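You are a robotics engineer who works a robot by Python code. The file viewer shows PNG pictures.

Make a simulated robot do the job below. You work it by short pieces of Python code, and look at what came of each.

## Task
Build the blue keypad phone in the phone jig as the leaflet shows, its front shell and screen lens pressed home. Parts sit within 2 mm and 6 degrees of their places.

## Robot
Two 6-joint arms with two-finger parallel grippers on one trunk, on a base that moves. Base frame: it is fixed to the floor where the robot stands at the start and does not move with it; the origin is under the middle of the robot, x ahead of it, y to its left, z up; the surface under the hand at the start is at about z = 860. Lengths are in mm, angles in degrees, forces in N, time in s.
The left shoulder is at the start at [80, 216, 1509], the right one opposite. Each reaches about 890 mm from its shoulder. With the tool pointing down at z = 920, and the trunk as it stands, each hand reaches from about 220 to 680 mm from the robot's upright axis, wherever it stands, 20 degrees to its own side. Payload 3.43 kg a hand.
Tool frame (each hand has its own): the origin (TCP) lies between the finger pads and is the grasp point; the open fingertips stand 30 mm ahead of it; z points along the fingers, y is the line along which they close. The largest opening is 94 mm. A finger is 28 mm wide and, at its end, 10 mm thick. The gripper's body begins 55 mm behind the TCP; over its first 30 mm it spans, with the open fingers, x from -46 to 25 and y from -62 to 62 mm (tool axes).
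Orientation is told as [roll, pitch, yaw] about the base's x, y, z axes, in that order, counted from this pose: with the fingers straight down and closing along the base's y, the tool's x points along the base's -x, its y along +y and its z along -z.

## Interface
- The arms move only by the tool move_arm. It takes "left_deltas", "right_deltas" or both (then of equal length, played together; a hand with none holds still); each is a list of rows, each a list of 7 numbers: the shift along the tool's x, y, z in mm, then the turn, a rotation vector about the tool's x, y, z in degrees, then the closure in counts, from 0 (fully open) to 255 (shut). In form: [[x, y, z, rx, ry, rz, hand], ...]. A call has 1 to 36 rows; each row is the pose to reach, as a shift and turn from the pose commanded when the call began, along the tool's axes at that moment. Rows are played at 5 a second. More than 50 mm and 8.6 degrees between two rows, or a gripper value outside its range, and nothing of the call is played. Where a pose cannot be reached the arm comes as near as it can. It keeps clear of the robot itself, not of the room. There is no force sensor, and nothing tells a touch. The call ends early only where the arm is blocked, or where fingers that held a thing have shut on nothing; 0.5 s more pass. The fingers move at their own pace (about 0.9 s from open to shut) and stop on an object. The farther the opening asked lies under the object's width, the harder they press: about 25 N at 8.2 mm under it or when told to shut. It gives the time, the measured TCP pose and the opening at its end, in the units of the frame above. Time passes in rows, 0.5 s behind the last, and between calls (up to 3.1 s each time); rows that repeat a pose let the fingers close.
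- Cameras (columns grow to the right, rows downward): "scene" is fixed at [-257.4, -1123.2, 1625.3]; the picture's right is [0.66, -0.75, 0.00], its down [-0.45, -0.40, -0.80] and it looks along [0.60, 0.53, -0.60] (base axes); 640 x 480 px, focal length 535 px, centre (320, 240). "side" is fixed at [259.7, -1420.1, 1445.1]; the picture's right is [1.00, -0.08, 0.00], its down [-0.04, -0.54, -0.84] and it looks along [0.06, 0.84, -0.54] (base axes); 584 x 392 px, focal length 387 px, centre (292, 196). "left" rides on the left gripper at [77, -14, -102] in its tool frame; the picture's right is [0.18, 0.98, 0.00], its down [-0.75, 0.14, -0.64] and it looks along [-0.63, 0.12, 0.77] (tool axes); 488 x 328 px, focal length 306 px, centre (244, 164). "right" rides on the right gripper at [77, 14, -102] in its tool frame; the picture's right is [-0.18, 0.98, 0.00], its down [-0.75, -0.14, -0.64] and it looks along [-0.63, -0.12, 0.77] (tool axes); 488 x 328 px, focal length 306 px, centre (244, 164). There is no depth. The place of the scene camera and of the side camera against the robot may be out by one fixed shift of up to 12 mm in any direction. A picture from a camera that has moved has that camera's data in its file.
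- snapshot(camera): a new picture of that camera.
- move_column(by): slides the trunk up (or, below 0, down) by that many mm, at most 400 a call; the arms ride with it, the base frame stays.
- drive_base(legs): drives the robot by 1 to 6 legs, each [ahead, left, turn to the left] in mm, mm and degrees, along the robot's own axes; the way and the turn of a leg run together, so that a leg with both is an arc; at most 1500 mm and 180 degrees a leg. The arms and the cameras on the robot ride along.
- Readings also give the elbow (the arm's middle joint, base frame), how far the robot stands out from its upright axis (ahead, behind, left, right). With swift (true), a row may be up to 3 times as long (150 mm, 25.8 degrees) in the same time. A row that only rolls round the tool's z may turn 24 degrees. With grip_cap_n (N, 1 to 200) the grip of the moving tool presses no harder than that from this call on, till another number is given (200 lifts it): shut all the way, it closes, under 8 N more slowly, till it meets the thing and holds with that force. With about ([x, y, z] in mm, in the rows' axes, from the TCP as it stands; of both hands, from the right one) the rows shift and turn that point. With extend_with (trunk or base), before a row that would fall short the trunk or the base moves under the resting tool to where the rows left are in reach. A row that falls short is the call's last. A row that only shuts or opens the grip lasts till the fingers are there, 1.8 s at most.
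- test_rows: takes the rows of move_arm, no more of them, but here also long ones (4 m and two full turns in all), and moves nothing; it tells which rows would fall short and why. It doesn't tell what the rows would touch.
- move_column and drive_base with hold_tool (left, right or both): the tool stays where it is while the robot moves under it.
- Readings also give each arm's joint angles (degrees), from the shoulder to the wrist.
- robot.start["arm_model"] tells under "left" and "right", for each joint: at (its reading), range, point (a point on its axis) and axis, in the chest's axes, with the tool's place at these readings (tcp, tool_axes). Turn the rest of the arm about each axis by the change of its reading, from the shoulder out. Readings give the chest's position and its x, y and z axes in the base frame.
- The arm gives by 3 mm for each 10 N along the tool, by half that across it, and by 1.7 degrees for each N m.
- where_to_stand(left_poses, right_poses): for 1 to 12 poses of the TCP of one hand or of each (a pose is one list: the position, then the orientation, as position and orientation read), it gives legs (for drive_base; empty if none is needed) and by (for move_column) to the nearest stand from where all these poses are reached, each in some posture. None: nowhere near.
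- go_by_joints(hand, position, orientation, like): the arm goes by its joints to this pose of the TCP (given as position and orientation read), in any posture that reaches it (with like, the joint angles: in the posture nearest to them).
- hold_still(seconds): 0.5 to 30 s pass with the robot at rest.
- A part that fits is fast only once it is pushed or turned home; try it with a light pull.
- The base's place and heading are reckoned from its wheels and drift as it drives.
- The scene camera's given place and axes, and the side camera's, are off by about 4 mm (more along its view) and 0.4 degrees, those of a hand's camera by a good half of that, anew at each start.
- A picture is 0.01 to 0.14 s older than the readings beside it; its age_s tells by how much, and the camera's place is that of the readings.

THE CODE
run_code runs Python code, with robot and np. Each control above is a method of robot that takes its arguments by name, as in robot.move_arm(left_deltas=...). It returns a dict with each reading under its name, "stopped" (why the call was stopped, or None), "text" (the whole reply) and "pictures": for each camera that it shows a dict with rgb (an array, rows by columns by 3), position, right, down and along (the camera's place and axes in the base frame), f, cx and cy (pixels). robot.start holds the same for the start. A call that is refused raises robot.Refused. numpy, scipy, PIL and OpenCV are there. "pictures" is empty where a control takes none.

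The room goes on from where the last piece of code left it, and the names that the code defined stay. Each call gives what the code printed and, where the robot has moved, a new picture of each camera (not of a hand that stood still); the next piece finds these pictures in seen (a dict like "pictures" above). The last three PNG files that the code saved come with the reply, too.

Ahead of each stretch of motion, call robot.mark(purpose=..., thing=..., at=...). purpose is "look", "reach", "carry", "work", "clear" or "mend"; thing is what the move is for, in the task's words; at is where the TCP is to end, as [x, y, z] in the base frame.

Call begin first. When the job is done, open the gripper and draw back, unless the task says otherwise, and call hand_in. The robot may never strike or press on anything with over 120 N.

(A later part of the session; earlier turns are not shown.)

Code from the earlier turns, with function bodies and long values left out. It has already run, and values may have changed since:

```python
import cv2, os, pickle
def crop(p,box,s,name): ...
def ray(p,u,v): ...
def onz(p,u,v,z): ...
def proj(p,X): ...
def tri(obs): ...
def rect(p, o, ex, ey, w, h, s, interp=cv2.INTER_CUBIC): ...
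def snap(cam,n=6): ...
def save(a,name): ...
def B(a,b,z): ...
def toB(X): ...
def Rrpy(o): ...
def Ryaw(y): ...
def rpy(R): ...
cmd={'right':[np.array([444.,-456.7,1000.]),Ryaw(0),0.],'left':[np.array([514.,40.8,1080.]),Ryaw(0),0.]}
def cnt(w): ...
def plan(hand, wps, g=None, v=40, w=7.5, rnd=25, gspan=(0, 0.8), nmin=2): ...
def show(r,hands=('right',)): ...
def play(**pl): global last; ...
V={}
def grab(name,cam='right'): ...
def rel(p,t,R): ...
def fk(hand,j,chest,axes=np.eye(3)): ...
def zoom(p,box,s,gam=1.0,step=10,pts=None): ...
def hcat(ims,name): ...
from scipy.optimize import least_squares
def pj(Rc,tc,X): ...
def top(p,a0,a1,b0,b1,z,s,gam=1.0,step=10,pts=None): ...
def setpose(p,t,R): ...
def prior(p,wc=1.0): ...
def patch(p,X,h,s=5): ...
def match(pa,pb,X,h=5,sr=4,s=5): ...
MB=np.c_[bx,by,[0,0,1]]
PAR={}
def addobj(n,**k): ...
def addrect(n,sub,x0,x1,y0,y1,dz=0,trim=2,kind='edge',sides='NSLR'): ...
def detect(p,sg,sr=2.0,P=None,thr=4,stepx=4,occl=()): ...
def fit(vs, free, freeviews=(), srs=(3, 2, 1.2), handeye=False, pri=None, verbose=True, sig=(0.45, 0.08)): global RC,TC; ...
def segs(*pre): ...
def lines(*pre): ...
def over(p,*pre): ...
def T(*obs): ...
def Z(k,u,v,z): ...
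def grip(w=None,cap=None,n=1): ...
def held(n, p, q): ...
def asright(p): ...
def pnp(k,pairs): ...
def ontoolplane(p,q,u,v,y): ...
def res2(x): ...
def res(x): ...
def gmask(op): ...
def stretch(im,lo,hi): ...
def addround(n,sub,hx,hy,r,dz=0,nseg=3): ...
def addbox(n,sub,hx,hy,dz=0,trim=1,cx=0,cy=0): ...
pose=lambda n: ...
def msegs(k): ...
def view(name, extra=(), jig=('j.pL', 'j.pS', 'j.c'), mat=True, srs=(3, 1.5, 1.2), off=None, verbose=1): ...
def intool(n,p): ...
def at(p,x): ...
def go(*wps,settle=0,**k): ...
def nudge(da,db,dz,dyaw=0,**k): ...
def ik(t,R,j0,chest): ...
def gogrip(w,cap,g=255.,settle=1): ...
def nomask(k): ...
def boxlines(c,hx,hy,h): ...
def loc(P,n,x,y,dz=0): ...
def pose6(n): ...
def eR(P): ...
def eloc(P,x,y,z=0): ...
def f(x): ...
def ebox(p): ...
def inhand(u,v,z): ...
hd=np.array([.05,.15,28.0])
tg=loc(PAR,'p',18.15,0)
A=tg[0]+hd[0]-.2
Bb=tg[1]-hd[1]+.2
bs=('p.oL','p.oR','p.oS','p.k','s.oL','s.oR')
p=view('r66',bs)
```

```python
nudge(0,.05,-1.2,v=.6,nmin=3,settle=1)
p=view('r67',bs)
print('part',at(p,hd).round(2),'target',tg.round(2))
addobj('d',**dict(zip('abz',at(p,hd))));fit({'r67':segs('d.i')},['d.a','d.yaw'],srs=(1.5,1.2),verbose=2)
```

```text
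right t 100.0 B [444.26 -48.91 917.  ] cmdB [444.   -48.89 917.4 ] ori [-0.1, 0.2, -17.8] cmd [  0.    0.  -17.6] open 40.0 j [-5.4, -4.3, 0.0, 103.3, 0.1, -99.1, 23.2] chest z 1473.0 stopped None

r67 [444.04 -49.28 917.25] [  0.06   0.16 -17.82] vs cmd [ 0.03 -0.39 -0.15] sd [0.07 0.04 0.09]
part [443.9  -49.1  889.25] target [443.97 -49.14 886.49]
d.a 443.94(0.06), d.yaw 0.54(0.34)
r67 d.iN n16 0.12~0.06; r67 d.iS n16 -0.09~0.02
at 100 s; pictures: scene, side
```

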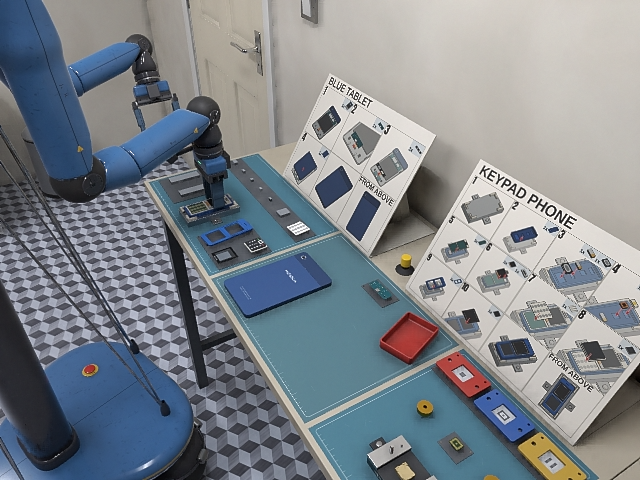

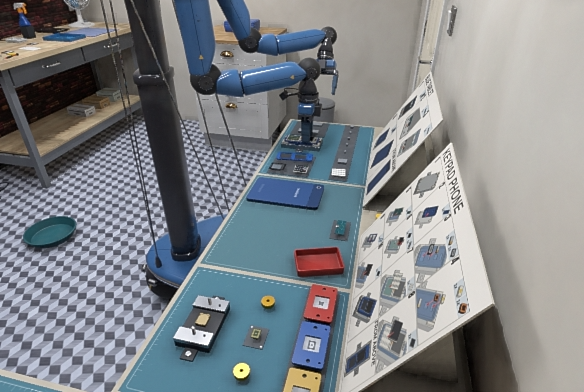

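```python
robot.mark(purpose='clear',thing='display',at=B(444,-49,935).round().tolist())
grip(52)
p=view('r68',bs)
PAR['d.z']=888.4;fit({'r68':segs('d.i')},pose6('d'),srs=(1.5,1.2))
zoom(p,(150,40,330,190),7,.7,10,over(p,'p.dS','p.eS')).save('a.png')
fit({k:segs('f.') for k in ['r0','r48','r51','r53','r54','r62','r63']},pose('f')+['f.ox','f.oy'],srs=(1.1,1.0))
grab('l68','left');hcat([zoom(V['r63'],(85,90,135,150),12,1),zoom(V['l68'],(272,198,316,225),16,1).rotate(180)],'b.png')
```

```text
right t 100.8 B [444.51 -48.72 916.7 ] cmdB [444.   -48.89 917.4 ] ori [-0.1, 0.2, -17.8] cmd [  0.    0.  -17.6] open 51.7 j [-5.4, -4.2, 0.0, 103.2, 0.1, -99.1, 23.2] chest z 1473.0 stopped None

r68 [444.47 -48.94 916.77] [  0.05   0.16 -17.81] vs cmd [ 0.46 -0.05 -0.63] sd [0.08 0.04 0.08]
d.a 443.75(0.23), d.b -49.01(0.06), d.z 888.07(0.39), d.yaw 0.39(0.26), d.ta 0.09(0.36), d.tb 0.03(0.68)
f.a 580.63(0.04), f.b -230.11(0.06), f.z 871.19(0.06), f.yaw 6.24(0.11), f.ox 20.50(0.03), f.oy 20.59(0.03)
at 101 s; pictures: scene, right, side, a.png, b.png
```

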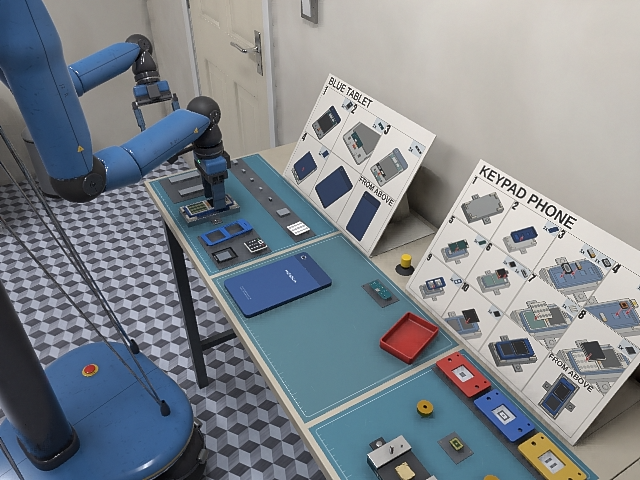

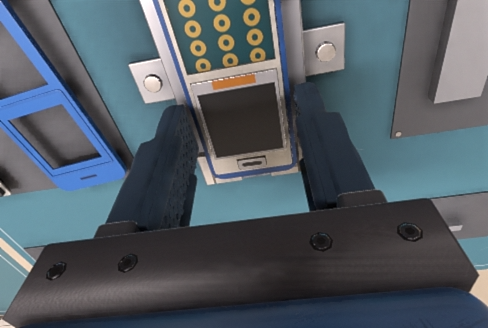

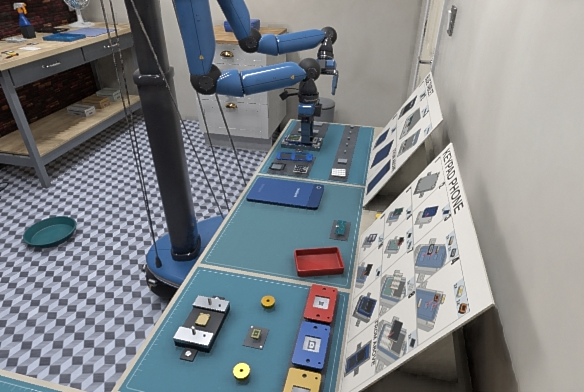

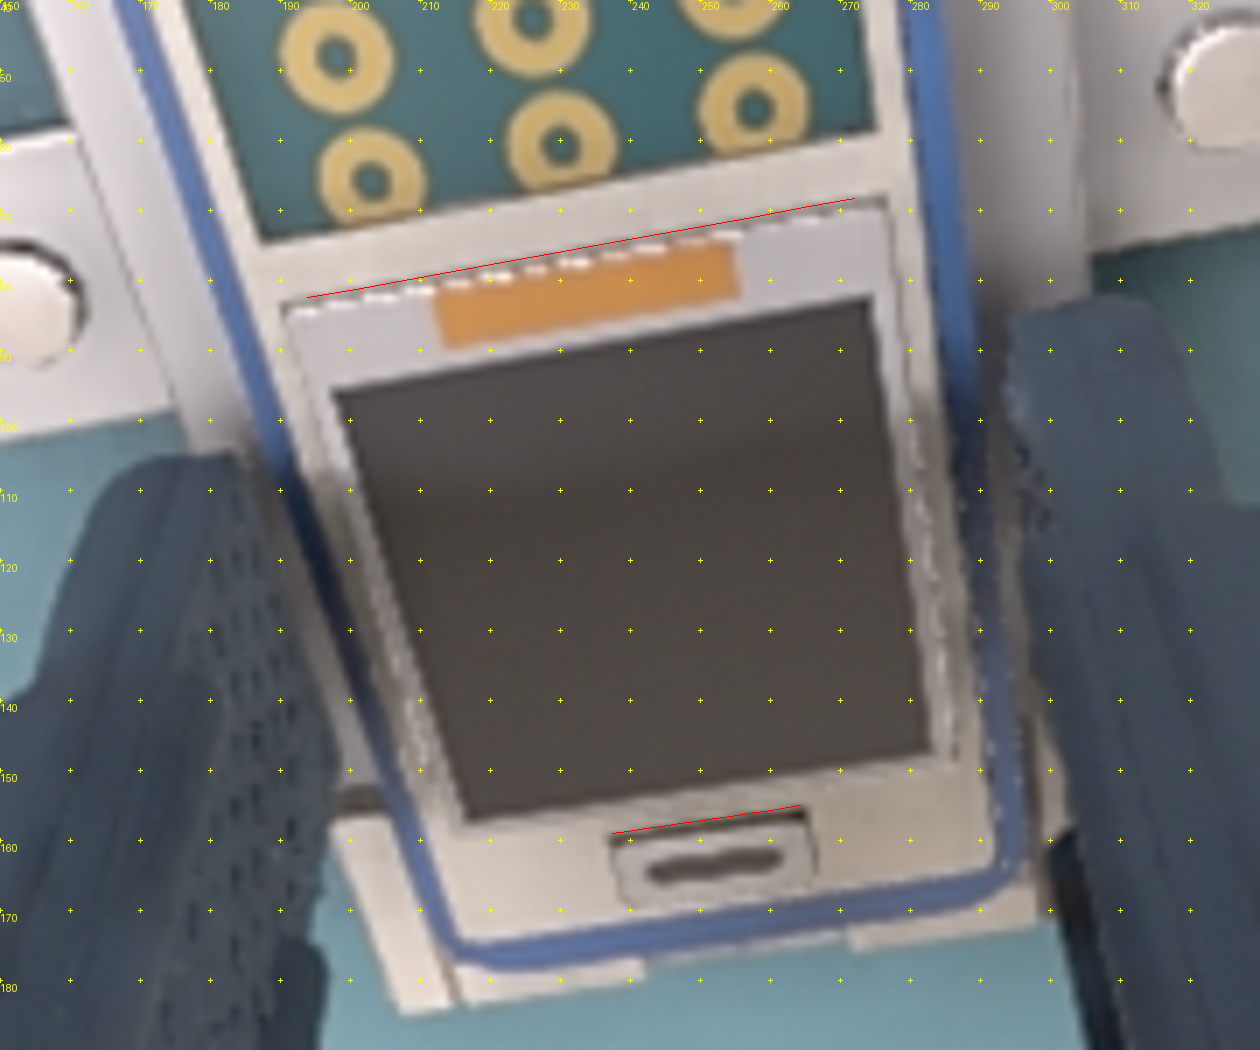

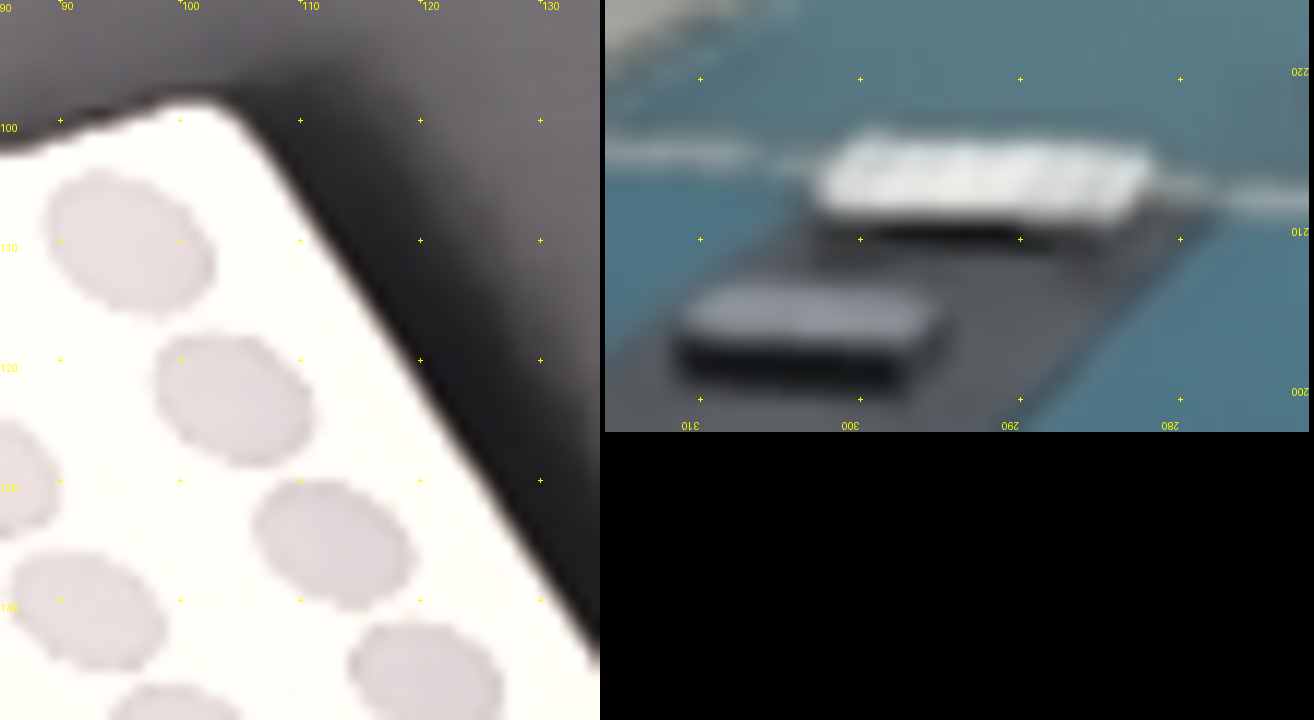

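```python
PAR['d.ta']=PAR['d.tb']=0.
robot.mark(purpose='reach',thing='key dome sheet',at=B(580.6,-230.1,899.3).round().tolist())
go((444,-48.9,934),(580.3,-229.9,925,-11.65),(580.3,-229.9,900),v=32,rnd=14,settle=2)
p=view('r69',('f.',),off=(.3,-.2,-.8))
print(intool('f',p))
zoom(p,(0,0,488,240),3,.9,50,over(p,'f.')).save('a.png')
```

```text
right t 103.5 B [ 581.65 -230.02  899.8 ] cmdB [ 580.3 -229.9  900. ] ori [0.0, -0.3, -11.9] cmd [  0.     0.   -11.65] open 51.7 j [24.5, 13.6, 0.0, 78.4, 0.1, -91.8, -12.6] chest z 1473.0 stopped None

r69 [ 580.62 -229.41  899.61] [ -0.03  -0.2  -11.93] vs cmd [ 0.32  0.49 -0.39] sd [0.08 0.07 0.15]
[ 0.16227408 -0.67751341 28.41724769]
at 104 s; pictures: scene, right, side, a.png
```

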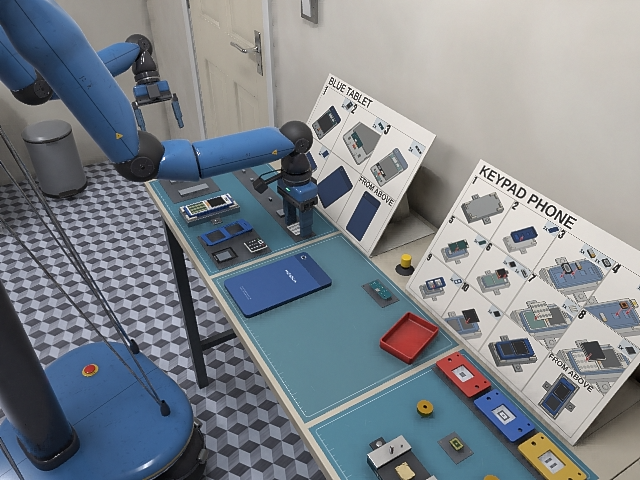

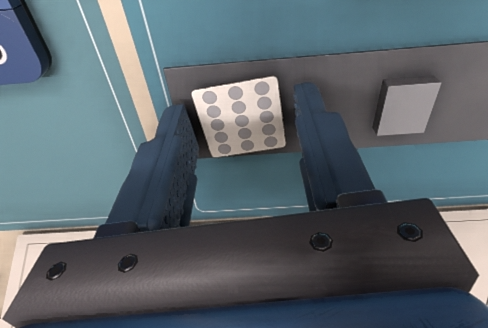

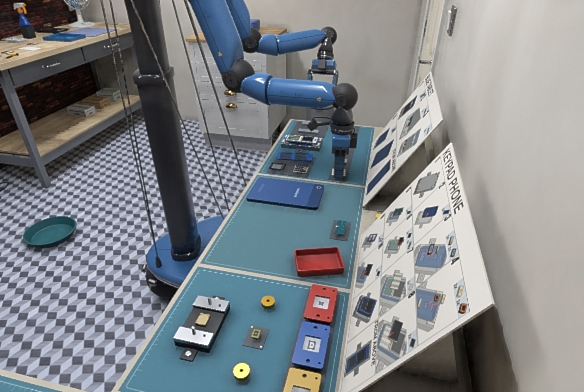

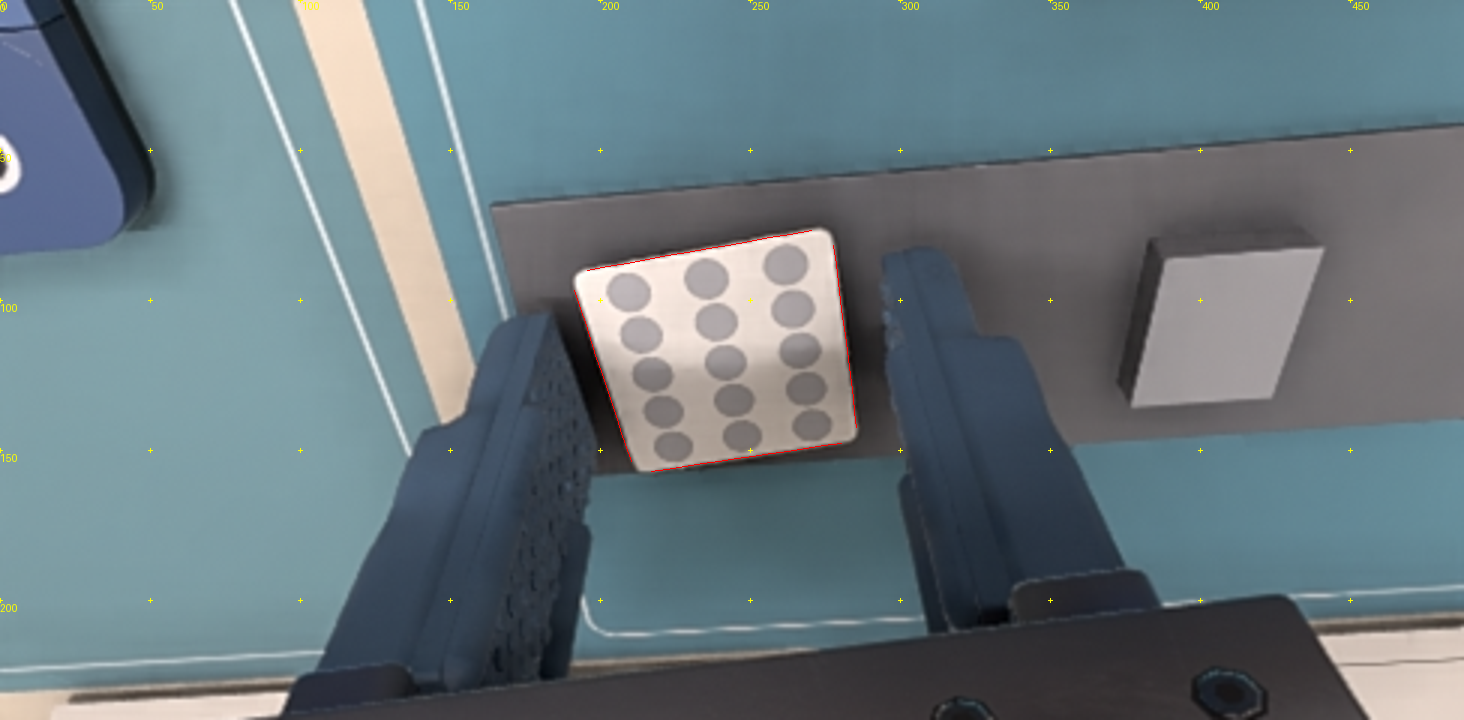

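```python
DOTS=np.array([[x,y] for x in (-15.4,-7.7,0,7.7,15.4) for y in (-12.5,0,12.5)],float)
def finddots(p,n='f'):
    out=[]
    yy,xx=np.mgrid[-43:44,-43:44];rr=np.hypot(xx,yy)/10;K=np.where(rr<3.4,-1.,1.)*(rr>2.6)*(rr<4.2);K[K>0]*=-K[K<0].sum()/K[K>0].sum();K=cv2.GaussianBlur(K.astype(np.float32),(0,0),1.5)
    for x,y in DOTS:
        X=loc(PAR,n,x,y);I=np.log(patch(p,X,6.35,10).mean(2)+5)
        c=cv2.matchTemplate(I,K,cv2.TM_CCORR);_,m,_,(i,j)=cv2.minMaxLoc(c);h=(c.shape[0]-1)/2
        if not(0<i<c.shape[1]-1 and 0<j<c.shape[0]-1): out.append([np.nan]*2);continue
        dx=.5*(c[j,i-1]-c[j,i+1])/(c[j,i-1]-2*c[j,i]+c[j,i+1]);dy=.5*(c[j-1,i]-c[j+1,i])/(c[j-1,i]-2*c[j,i]+c[j+1,i])
        out.append(proj(p,MB@(X-[(j+dy-h)/10,(i+dx-h)/10,0])))
    return np.array(out)
def dotpose(p,ks):
    for it in range(2):
        uv=finddots(p);ok=~np.isnan(uv[:,0])
        def f(x):
            P=dict(PAR);P.update(zip(ks,x));return (proj(p,np.array([loc(P,'f',*d) for d in DOTS[ok]])@MB.T)-uv[ok]).ravel()
        o=least_squares(f,[PAR[k] for k in ks],loss='soft_l1',f_scale=.15);PAR.update(zip(ks,o.x))
    print(dict(zip(ks,o.x.round(2).tolist())),'n',ok.sum(),'rms',o.fun.std().round(2))
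uv=finddots(p);c,s=np.cos(np.radians(PAR['f.yaw'])),np.sin(np.radians(PAR['f.yaw']))
dd=np.array([Z('r69',*q,PAR['f.z'])-loc(PAR,'f',0,0) for q in uv]);DOTS=np.c_[c*dd[:,0]+s*dd[:,1],-s*dd[:,0]+c*dd[:,1]];print(DOTS.round(2).T,DOTS.mean(0))
gogrip((580.3,-230.2,899.8),5)
p=view('r70',())
dotpose(p,pose('f'));hf=intool('f',p);print(hf)
zoom(p,(170,60,310,170),8,.8).save('a.png')
```

```text
[[-15.53 -15.53 -15.56  -7.68  -7.7   -7.74   0.12   0.11   0.11   7.94   7.86   7.83  15.77  15.69  15.68]
 [-12.22   0.35  12.9  -12.22   0.35  12.9  -12.24   0.36  12.93 -12.2    0.36  12.93 -12.23   0.36  12.91]] [0.09181618 0.34992173]
right t 105.4 B [ 580.6  -230.68  898.4 ] cmdB [ 580.3 -230.2  899.8] ori [0.0, -0.1, -11.5] cmd [  0.     0.   -11.65] open 40.0 j [24.6, 13.7, 0.0, 78.2, 0.1, -91.7, -13.2] chest z 1473.0 stopped None

r70 [ 579.61 -229.87  900.58] [  0.    -0.16 -11.46] vs cmd [-0.69  0.33  0.78] sd [0.11 0.15 0.26]
{'f.a': 579.68, 'f.b': -229.83, 'f.z': 872.48, 'f.yaw': 6.41} n 15 rms 0.05
[ 0.00136395  0.03058491 28.10018814]
at 105 s; pictures: scene, right, side, a.png
```

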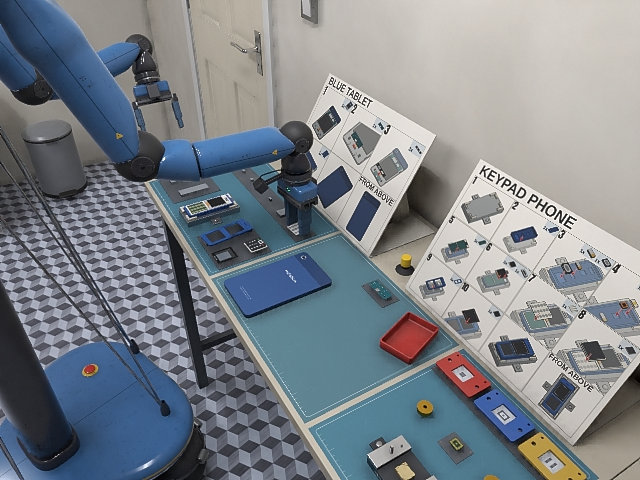

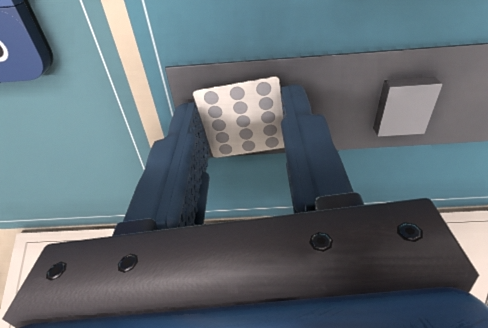

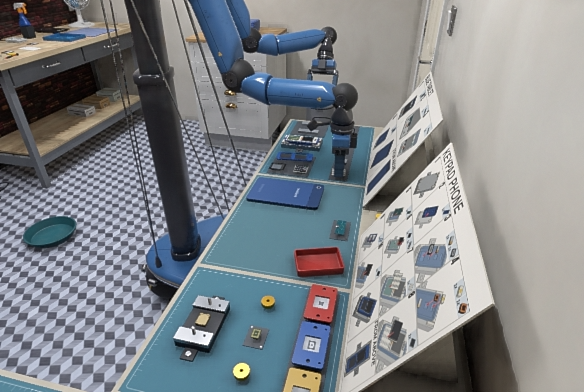

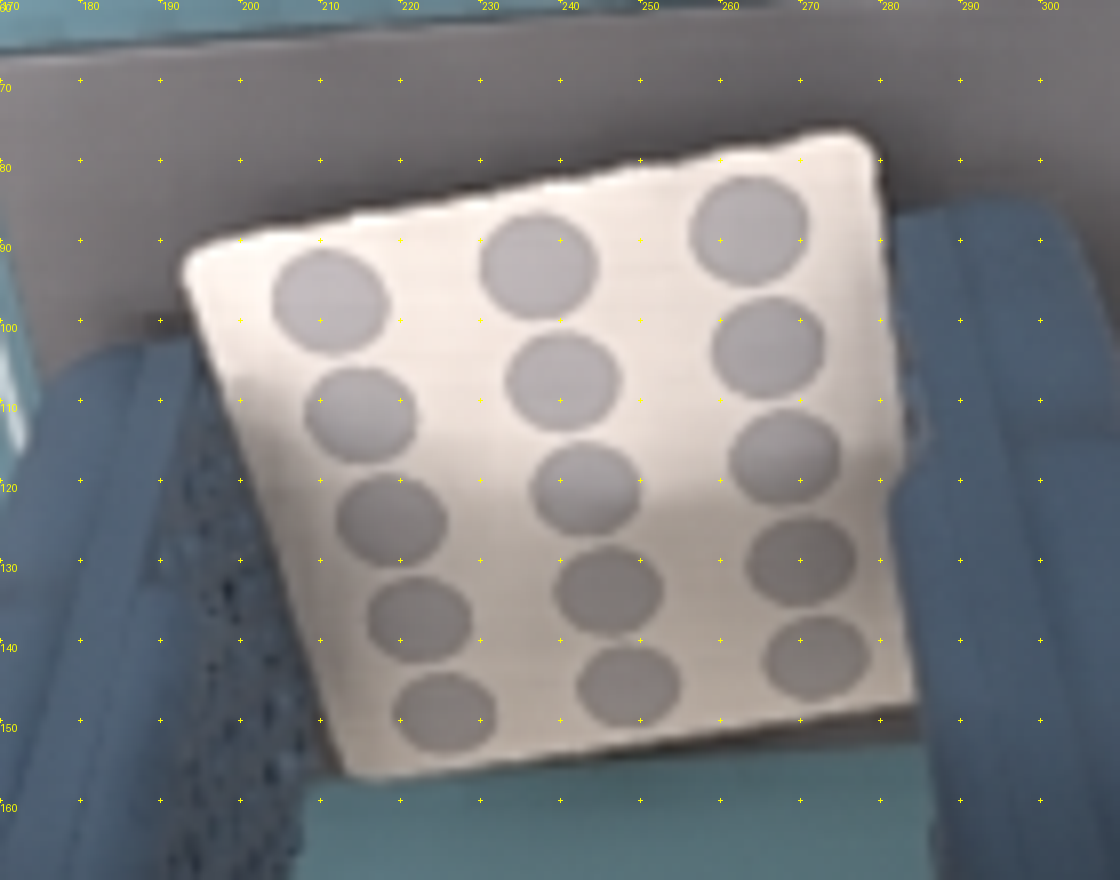

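```python
hf=np.array([-.05,.18,28.1]);tg=loc(PAR,'p',-29.4,0)
robot.mark(purpose='carry',thing='key dome sheet',at=B(tg[0],tg[1],917).round().tolist())
A=tg[0]+hf[0]-.5;Bb=tg[1]-hf[1]+.25
go((580.3,-230.2,935),(A,Bb,935,-17.65),(A,Bb,918.6),v=30,rnd=12,settle=5)
bs=('p.oS','d.i','s.o')
p=view('r71',bs,off=(.5,-.2,-.6))
held('f',p,V['r70']);dotpose(p,pose('f'));print(intool('f',p))
print('part',at(p,hf).round(2),'target',tg.round(2))
zoom(p,(150,40,330,190),7,.7,10,over(p,'p.k')).save('a.png')
```

```text
right t 109.1 B [395.97 -48.83 918.1 ] cmdB [395.87 -49.36 918.6 ] ori [-0.1, 0.1, -17.8] cmd [  0.     0.   -17.65] open 40.0 j [-9.3, -11.2, 0.0, 110.1, -0.1, -98.9, 27.1] chest z 1473.0 stopped None

r71 [396.06 -49.43 917.87] [ -0.12   0.05 -17.87] vs cmd [ 0.18 -0.07 -0.73] sd [0.04 0.04 0.06]
pred [396.03 -49.46 889.77] -0.0
{'f.a': 396.12, 'f.b': -49.47, 'f.z': 889.66, 'f.yaw': 0.04} n 15 rms 0.06
[-0.09099857  0.01833533 28.20815345]
part [396.08 -49.31 889.77] target [396.42 -49.43 886.49]
at 109 s; pictures: scene, right, side, a.png
```

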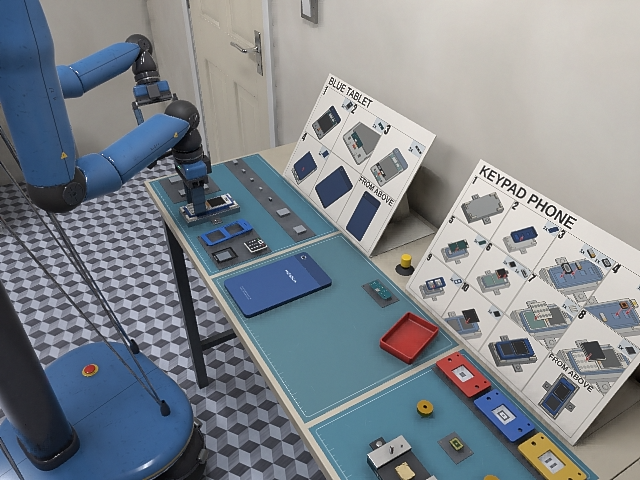

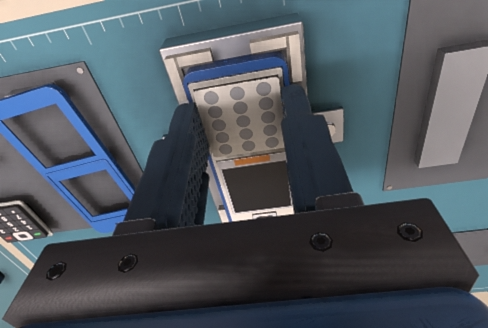

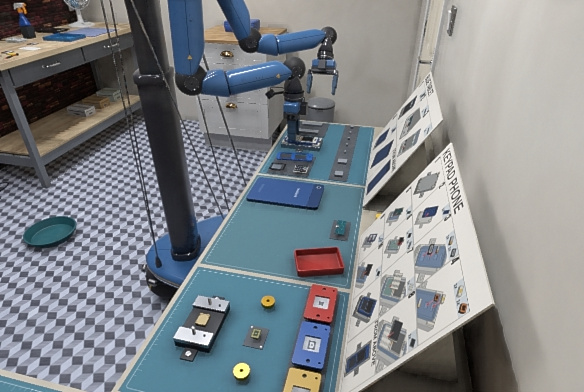

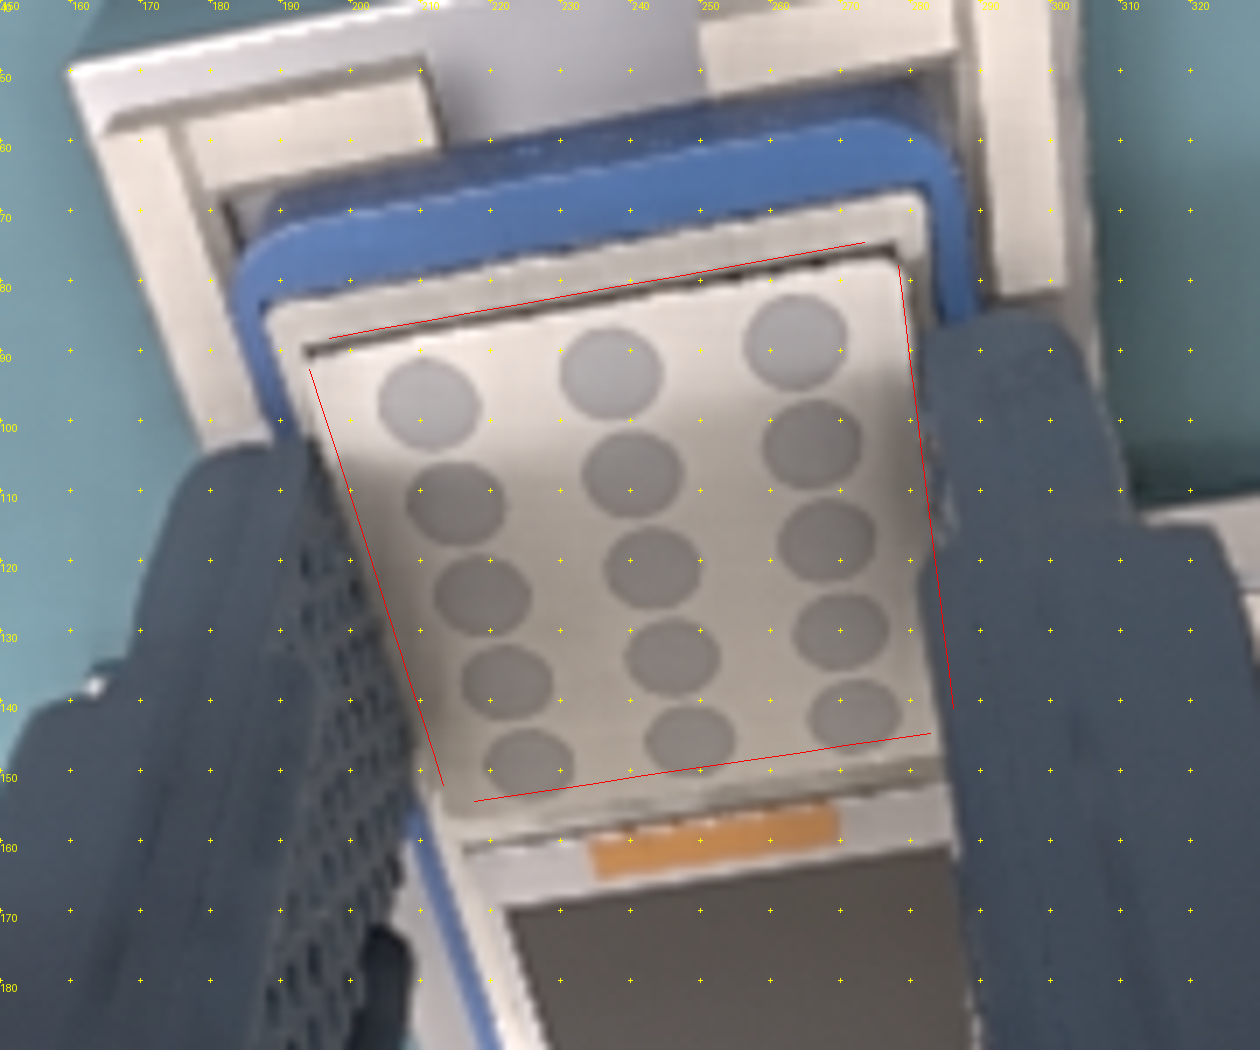

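```python
nudge(.3,-.05,-.7,.15,settle=3)
p=view('r72',bs)
print('part',at(p,hf).round(2),'target',tg.round(2))
```

```text
right t 110.0 B [396.55 -50.95 917.4 ] cmdB [396.17 -49.41 917.9 ] ori [-0.1, 0.1, -17.8] cmd [  0.    0.  -17.5] open 40.0 j [-9.2, -11.1, 0.0, 109.9, -0.1, -98.8, 26.9] chest z 1473.0 stopped None

r72 [396.88 -49.61 917.51] [ -0.13   0.03 -17.87] vs cmd [ 0.71 -0.21 -0.39] sd [0.04 0.04 0.06]
part [396.91 -49.5  889.41] target [396.42 -49.43 886.49]
at 110 s; pictures: scene, side
```

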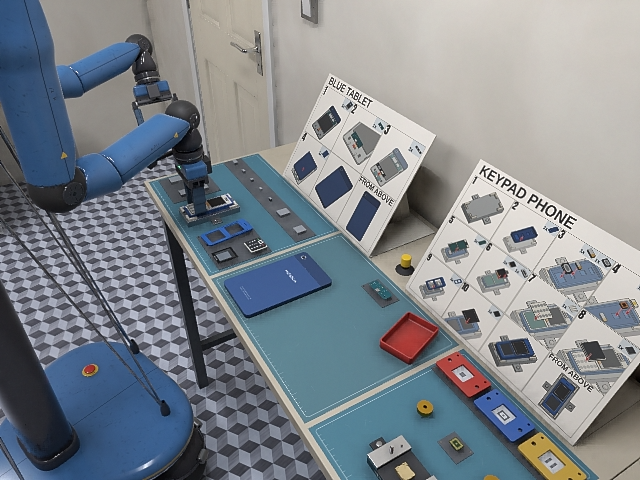

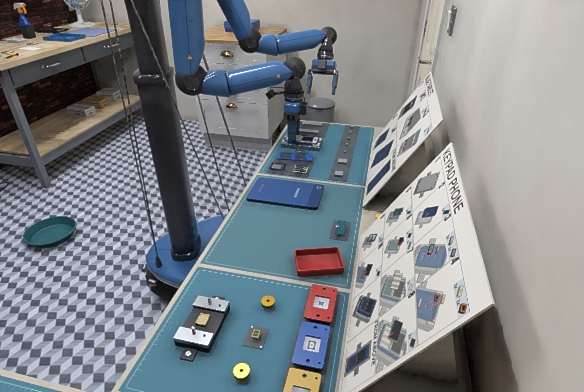

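```python
nudge(-.22,.05,-.45,0,settle=2)
p=view('r73',bs)
print('part',at(p,hf).round(2),'target',tg.round(2))
```

```text
right t 110.7 B [396.46 -50.98 917.4 ] cmdB [395.95 -49.36 917.45] ori [-0.1, 0.1, -17.8] cmd [  0.    0.  -17.5] open 40.0 j [-9.2, -11.2, 0.0, 109.9, -0.1, -98.8, 26.9] chest z 1473.0 stopped None

r73 [396.71 -49.68 917.46] [ -0.13   0.05 -17.87] vs cmd [ 0.76 -0.32  0.01] sd [0.04 0.04 0.06]
part [396.74 -49.56 889.36] target [396.42 -49.43 886.49]
at 111 s; pictures: scene, side
```

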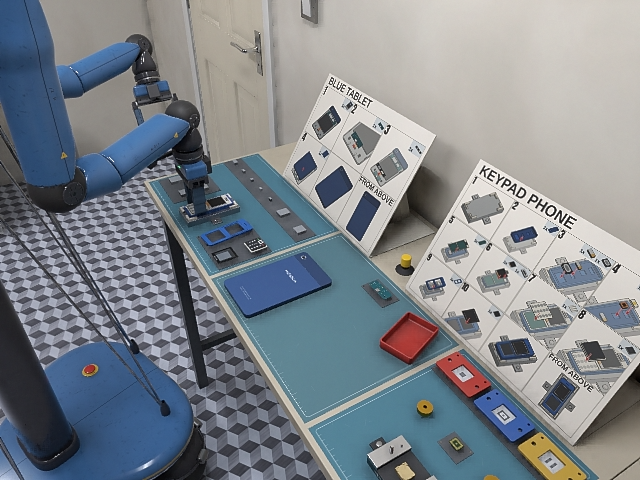

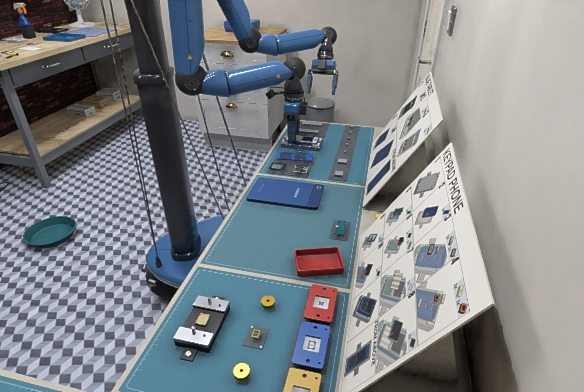

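```python
nudge(-.12,.03,-.15,0.05,settle=2)
p=view('r74',bs)
print('part',at(p,hf).round(2),'target',tg.round(2))
```

```text
right t 111.4 B [396.65 -50.92 917.1 ] cmdB [395.83 -49.33 917.3 ] ori [-0.1, 0.0, -17.3] cmd [  0.     0.   -17.45] open 40.0 j [-9.2, -11.1, 0.0, 109.9, -0.1, -98.8, 26.4] chest z 1473.0 stopped None

r74 [396.9  -49.61 917.15] [ -0.14   0.05 -17.34] vs cmd [ 1.07 -0.28 -0.15] sd [0.04 0.04 0.06]
part [396.92 -49.5  889.05] target [396.42 -49.43 886.49]
at 111 s; pictures: scene, side
```

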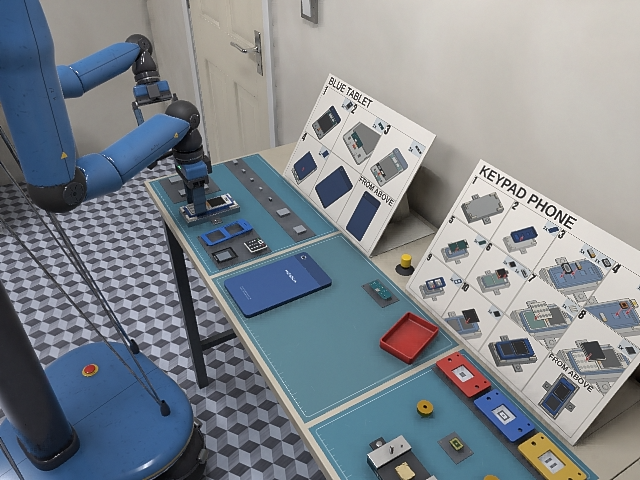

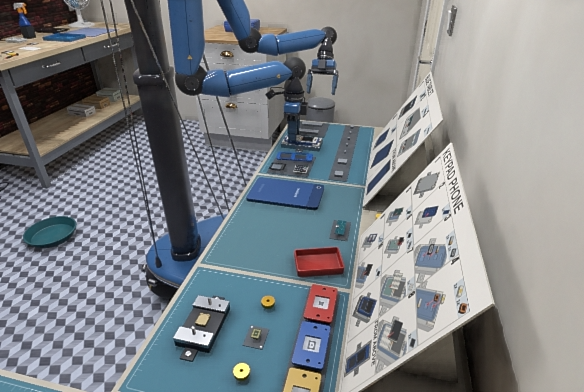

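```python
nudge(-.2,0,0,0,settle=2)
p=view('r75',bs)
print('part',at(p,hf).round(2),'target',tg.round(2))
```

```text
right t 112.1 B [398.21 -49.57 916.8 ] cmdB [395.63 -49.33 917.3 ] ori [-0.1, 0.0, -17.3] cmd [  0.     0.   -17.45] open 40.0 j [-9.4, -11.2, 0.0, 109.9, -0.1, -98.7, 26.6] chest z 1473.0 stopped None

r75 [396.23 -48.96 916.91] [ -0.14   0.05 -17.35] vs cmd [ 0.6   0.36 -0.39] sd [0.04 0.04 0.06]
part [396.26 -48.85 888.81] target [396.42 -49.43 886.49]
at 112 s; pictures: scene, side
```

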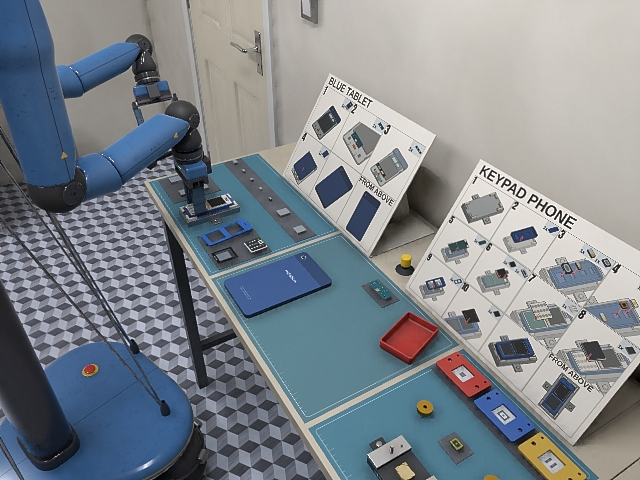

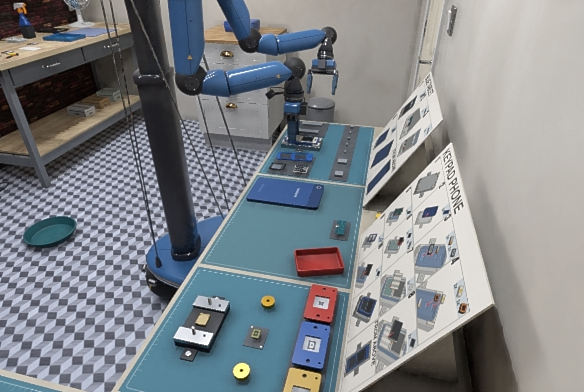

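```python
nudge(.12,-.3,0,0,settle=2)
p=view('r76',bs)
print('part',at(p,hf).round(2),'target',tg.round(2))
```

```text
right t 112.8 B [396.14 -50.98 917.3 ] cmdB [395.75 -49.63 917.3 ] ori [-0.1, 0.0, -17.3] cmd [  0.     0.   -17.45] open 40.0 j [-9.0, -11.2, 0.0, 109.8, -0.1, -98.7, 26.3] chest z 1473.0 stopped None

r76 [396.77 -50.41 916.61] [ -0.12   0.05 -17.37] vs cmd [ 1.02 -0.79 -0.69] sd [0.04 0.04 0.05]
part [396.8  -50.29 888.51] target [396.42 -49.43 886.49]
at 113 s; pictures: scene, side
```

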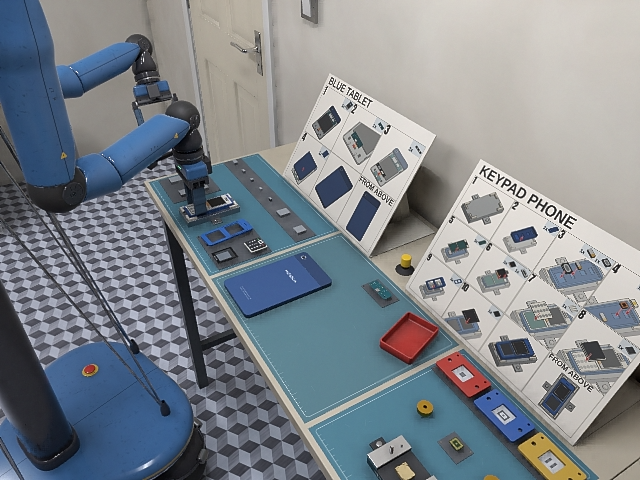

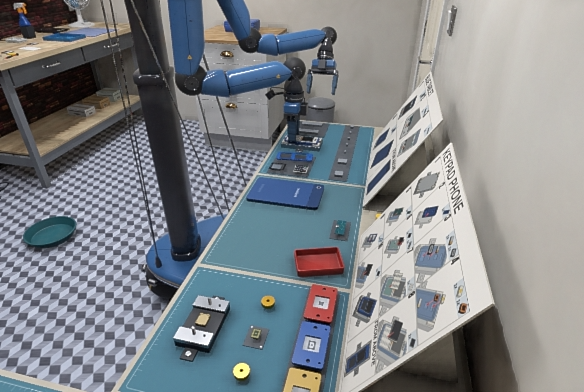

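```python
nudge(-.06,.17,0.15,0,settle=3)
p=view('r77',bs)
print('part',at(p,hf).round(2),'target',tg.round(2))
```

```text
right t 113.7 B [396.11 -50.89 917.4 ] cmdB [395.69 -49.46 917.45] ori [-0.1, 0.0, -17.3] cmd [  0.     0.   -17.45] open 40.0 j [-9.1, -11.2, 0.0, 109.8, -0.1, -98.7, 26.3] chest z 1473.0 stopped None

r77 [396.68 -50.3  916.61] [ -0.13   0.06 -17.36] vs cmd [ 0.99 -0.84 -0.84] sd [0.04 0.04 0.06]
part [396.7  -50.18 888.51] target [396.42 -49.43 886.49]
at 114 s; pictures: scene, side
```

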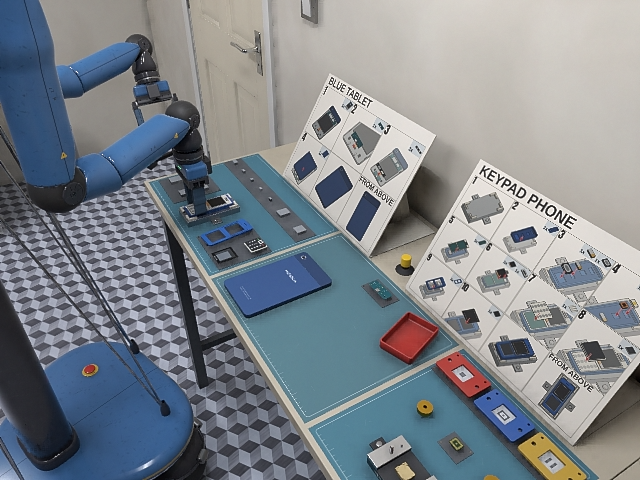

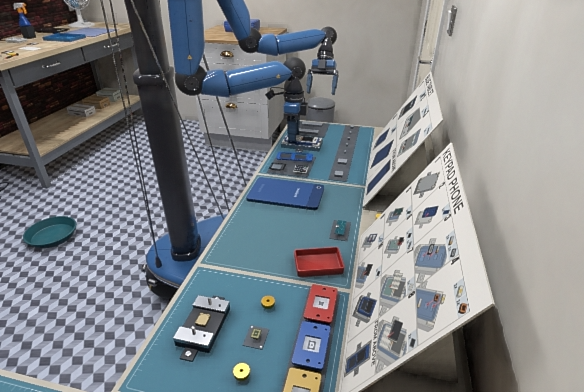

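```python
nudge(-.1,.42,0,0,nmin=3,settle=1)
p=view('r78',())
fit({'r78':segs('p.oS','p.oR','p.oL')},['p.a','p.b'],srs=(1.2,1.2));fit({'r78':segs('d.i')},['d.a','d.b'],srs=(1.5,1.2));fit({'r78':segs('s.o')},['s.a','s.b'],srs=(1.5,1.2))
print('part',at(p,hf).round(2),'target',tg.round(2))
zoom(p,(170,55,310,170),8,.7,10).save('a.png')
```

```text
right t 114.8 B [396.35 -49.02 915.9 ] cmdB [395.59 -49.04 917.45] ori [-0.1, 0.0, -17.3] cmd [  0.     0.   -17.45] open 40.0 j [-9.3, -11.1, 0.0, 109.8, -0.1, -98.7, 26.6] chest z 1473.0 stopped None

r78 [396.68 -48.75 916.94] [ -0.13   0.05 -17.35] vs cmd [ 1.09  0.29 -0.51] sd [0.04 0.04 0.06]
p.a 426.02(0.06), p.b -49.12(0.08)
d.a 443.67(0.08), d.b -48.99(0.06)
s.a 426.16(0.06), s.b -49.01(0.09)
part [396.7  -48.63 888.84] target [396.42 -49.43 886.49]
at 115 s; pictures: scene, side, a.png
```

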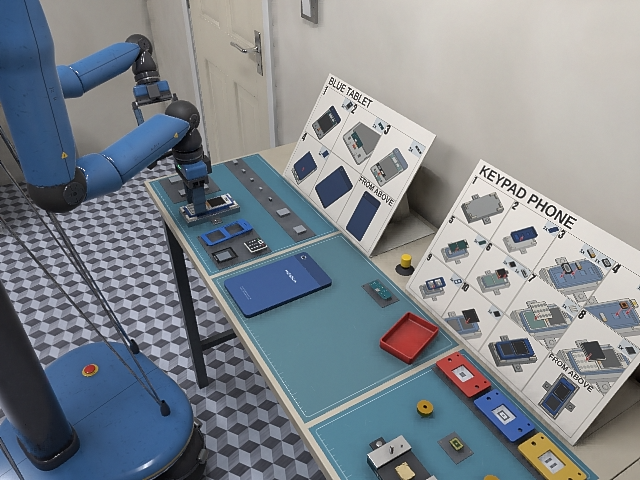

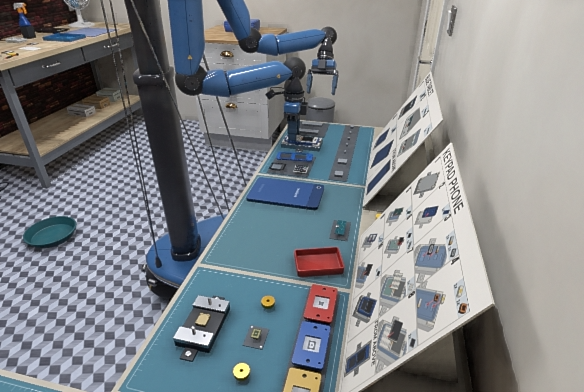

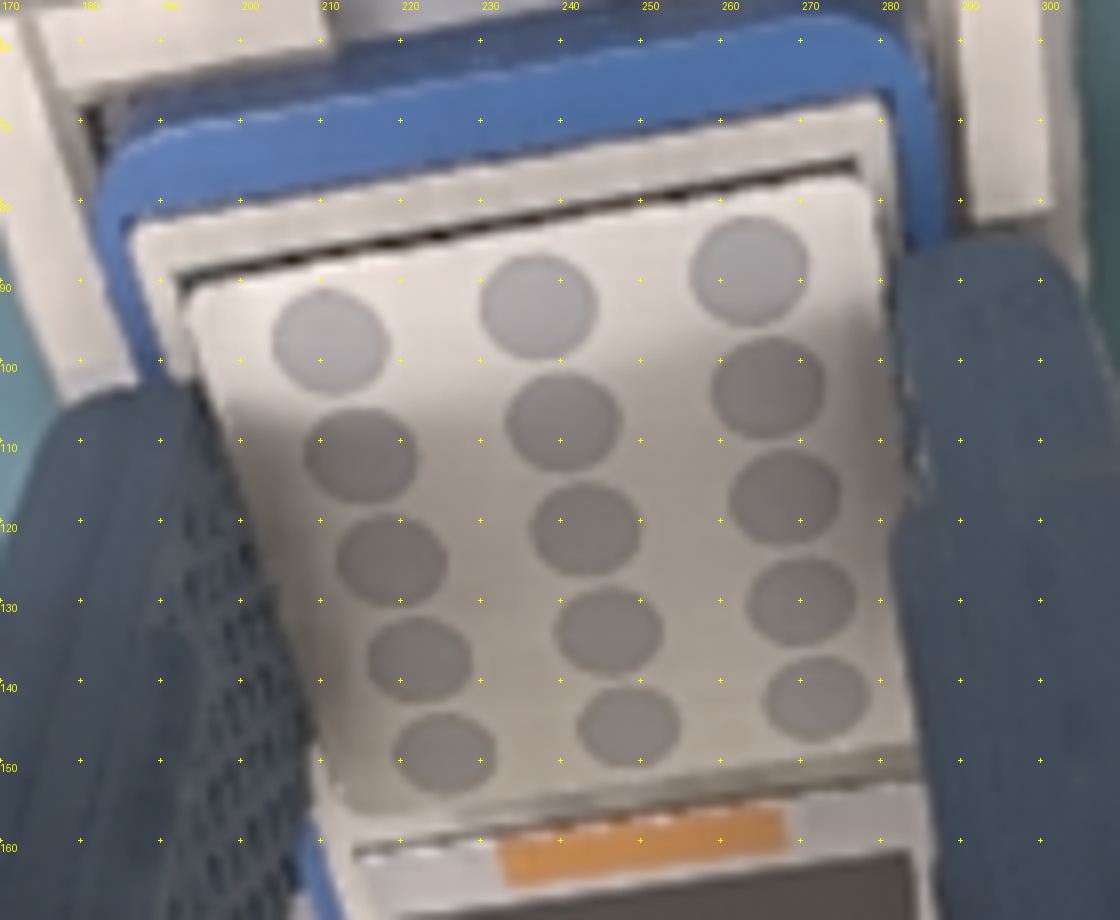

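```python
addobj('p',a=425.9,b=-49.2);addobj('s',a=426.22,b=-49.03);tg=loc(PAR,'p',-29.35,0)
def rowsto(pts):
    p0,R0_,g=cmd['right'];rows=[np.r_[R0_.T@(B(*q)-p0),0,0,0,g].tolist() for q in pts]
    return play(right=(rows,[B(*pts[-1]),R0_,g]))
def creep(da,db,dz=0,k=(-.1,.43,0)):
    e=toB(cmd['right'][0])+[da,db,dz];k=np.array(k)
    return rowsto([e-k]*3+[e-k*2/3,e-k/3,e,e])
creep(-.12,-.7,.1)
p=view('r79',bs)
print('part',at(p,hf).round(2),'target',tg.round(2))
```

```text
right t 116.3 B [395.61 -49.68 916.7 ] cmdB [395.47 -49.74 917.55] ori [-0.1, 0.0, -17.3] cmd [  0.     0.   -17.45] open 40.0 j [-9.2, -11.2, 0.0, 109.9, -0.1, -98.7, 26.4] chest z 1473.0 stopped None

r79 [396.22 -49.95 916.89] [ -0.15   0.05 -17.37] vs cmd [ 0.74 -0.21 -0.66] sd [0.04 0.04 0.05]
part [396.24 -49.84 888.79] target [396.55 -49.38 886.49]
at 116 s; pictures: scene, side
```

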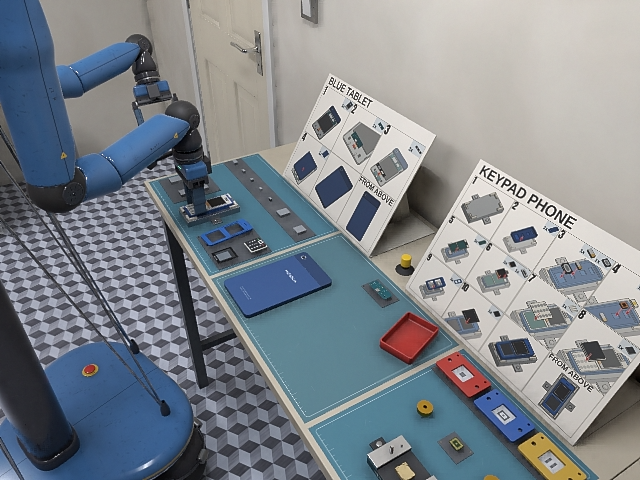

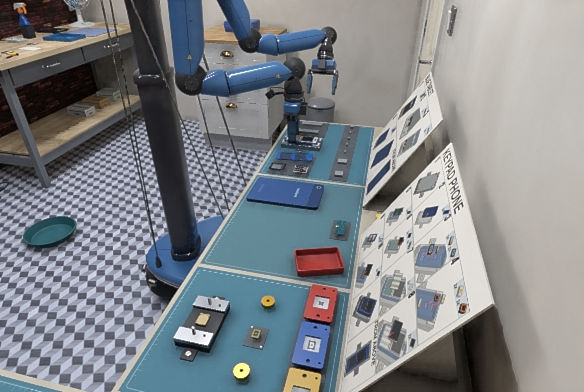

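```python
nudge(.22,.22,0,0,nmin=2,settle=1)
p=view('r80',bs)
print('part',at(p,hf).round(2),'target',tg.round(2))
```

```text
right t 117.0 B [395.61 -49.68 916.7 ] cmdB [395.69 -49.52 917.55] ori [-0.1, 0.0, -17.3] cmd [  0.     0.   -17.45] open 40.0 j [-9.2, -11.2, 0.0, 109.9, -0.1, -98.7, 26.4] chest z 1473.0 stopped None

r80 [396.21 -49.96 916.88] [ -0.15   0.04 -17.37] vs cmd [ 0.51 -0.44 -0.67] sd [0.04 0.04 0.05]
part [396.23 -49.85 888.78] target [396.55 -49.38 886.49]
at 117 s; pictures: scene, side
```

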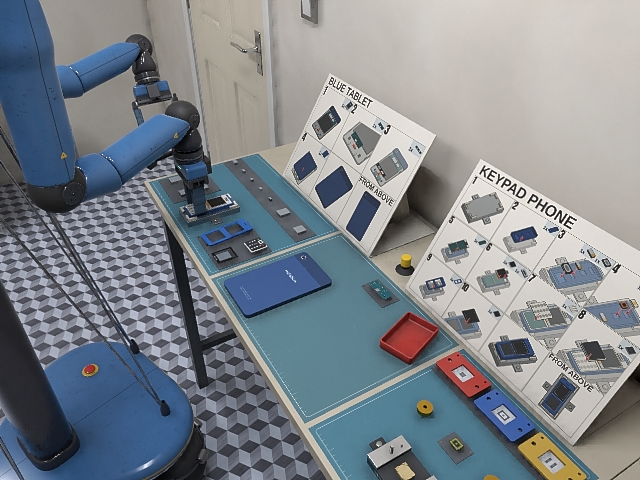

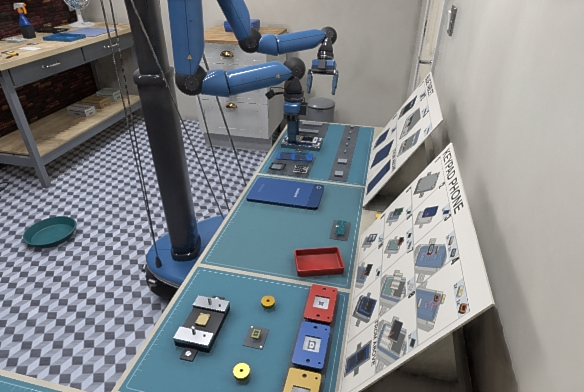

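```python
nudge(.22,.12,0,0,nmin=1,settle=1)
p=view('r81',bs)
print('part',at(p,hf).round(2),'target',tg.round(2))
```

```text
right t 117.5 B [395.74 -49.74 916.4 ] cmdB [395.91 -49.4  917.55] ori [-0.1, 0.0, -17.3] cmd [  0.     0.   -17.45] open 40.0 j [-9.2, -11.2, 0.0, 109.9, -0.1, -98.7, 26.4] chest z 1473.0 stopped None

r81 [396.19 -49.97 916.64] [ -0.15   0.05 -17.37] vs cmd [ 0.28 -0.57 -0.91] sd [0.04 0.04 0.06]
part [396.21 -49.86 888.54] target [396.55 -49.38 886.49]
at 118 s; pictures: scene, side
```

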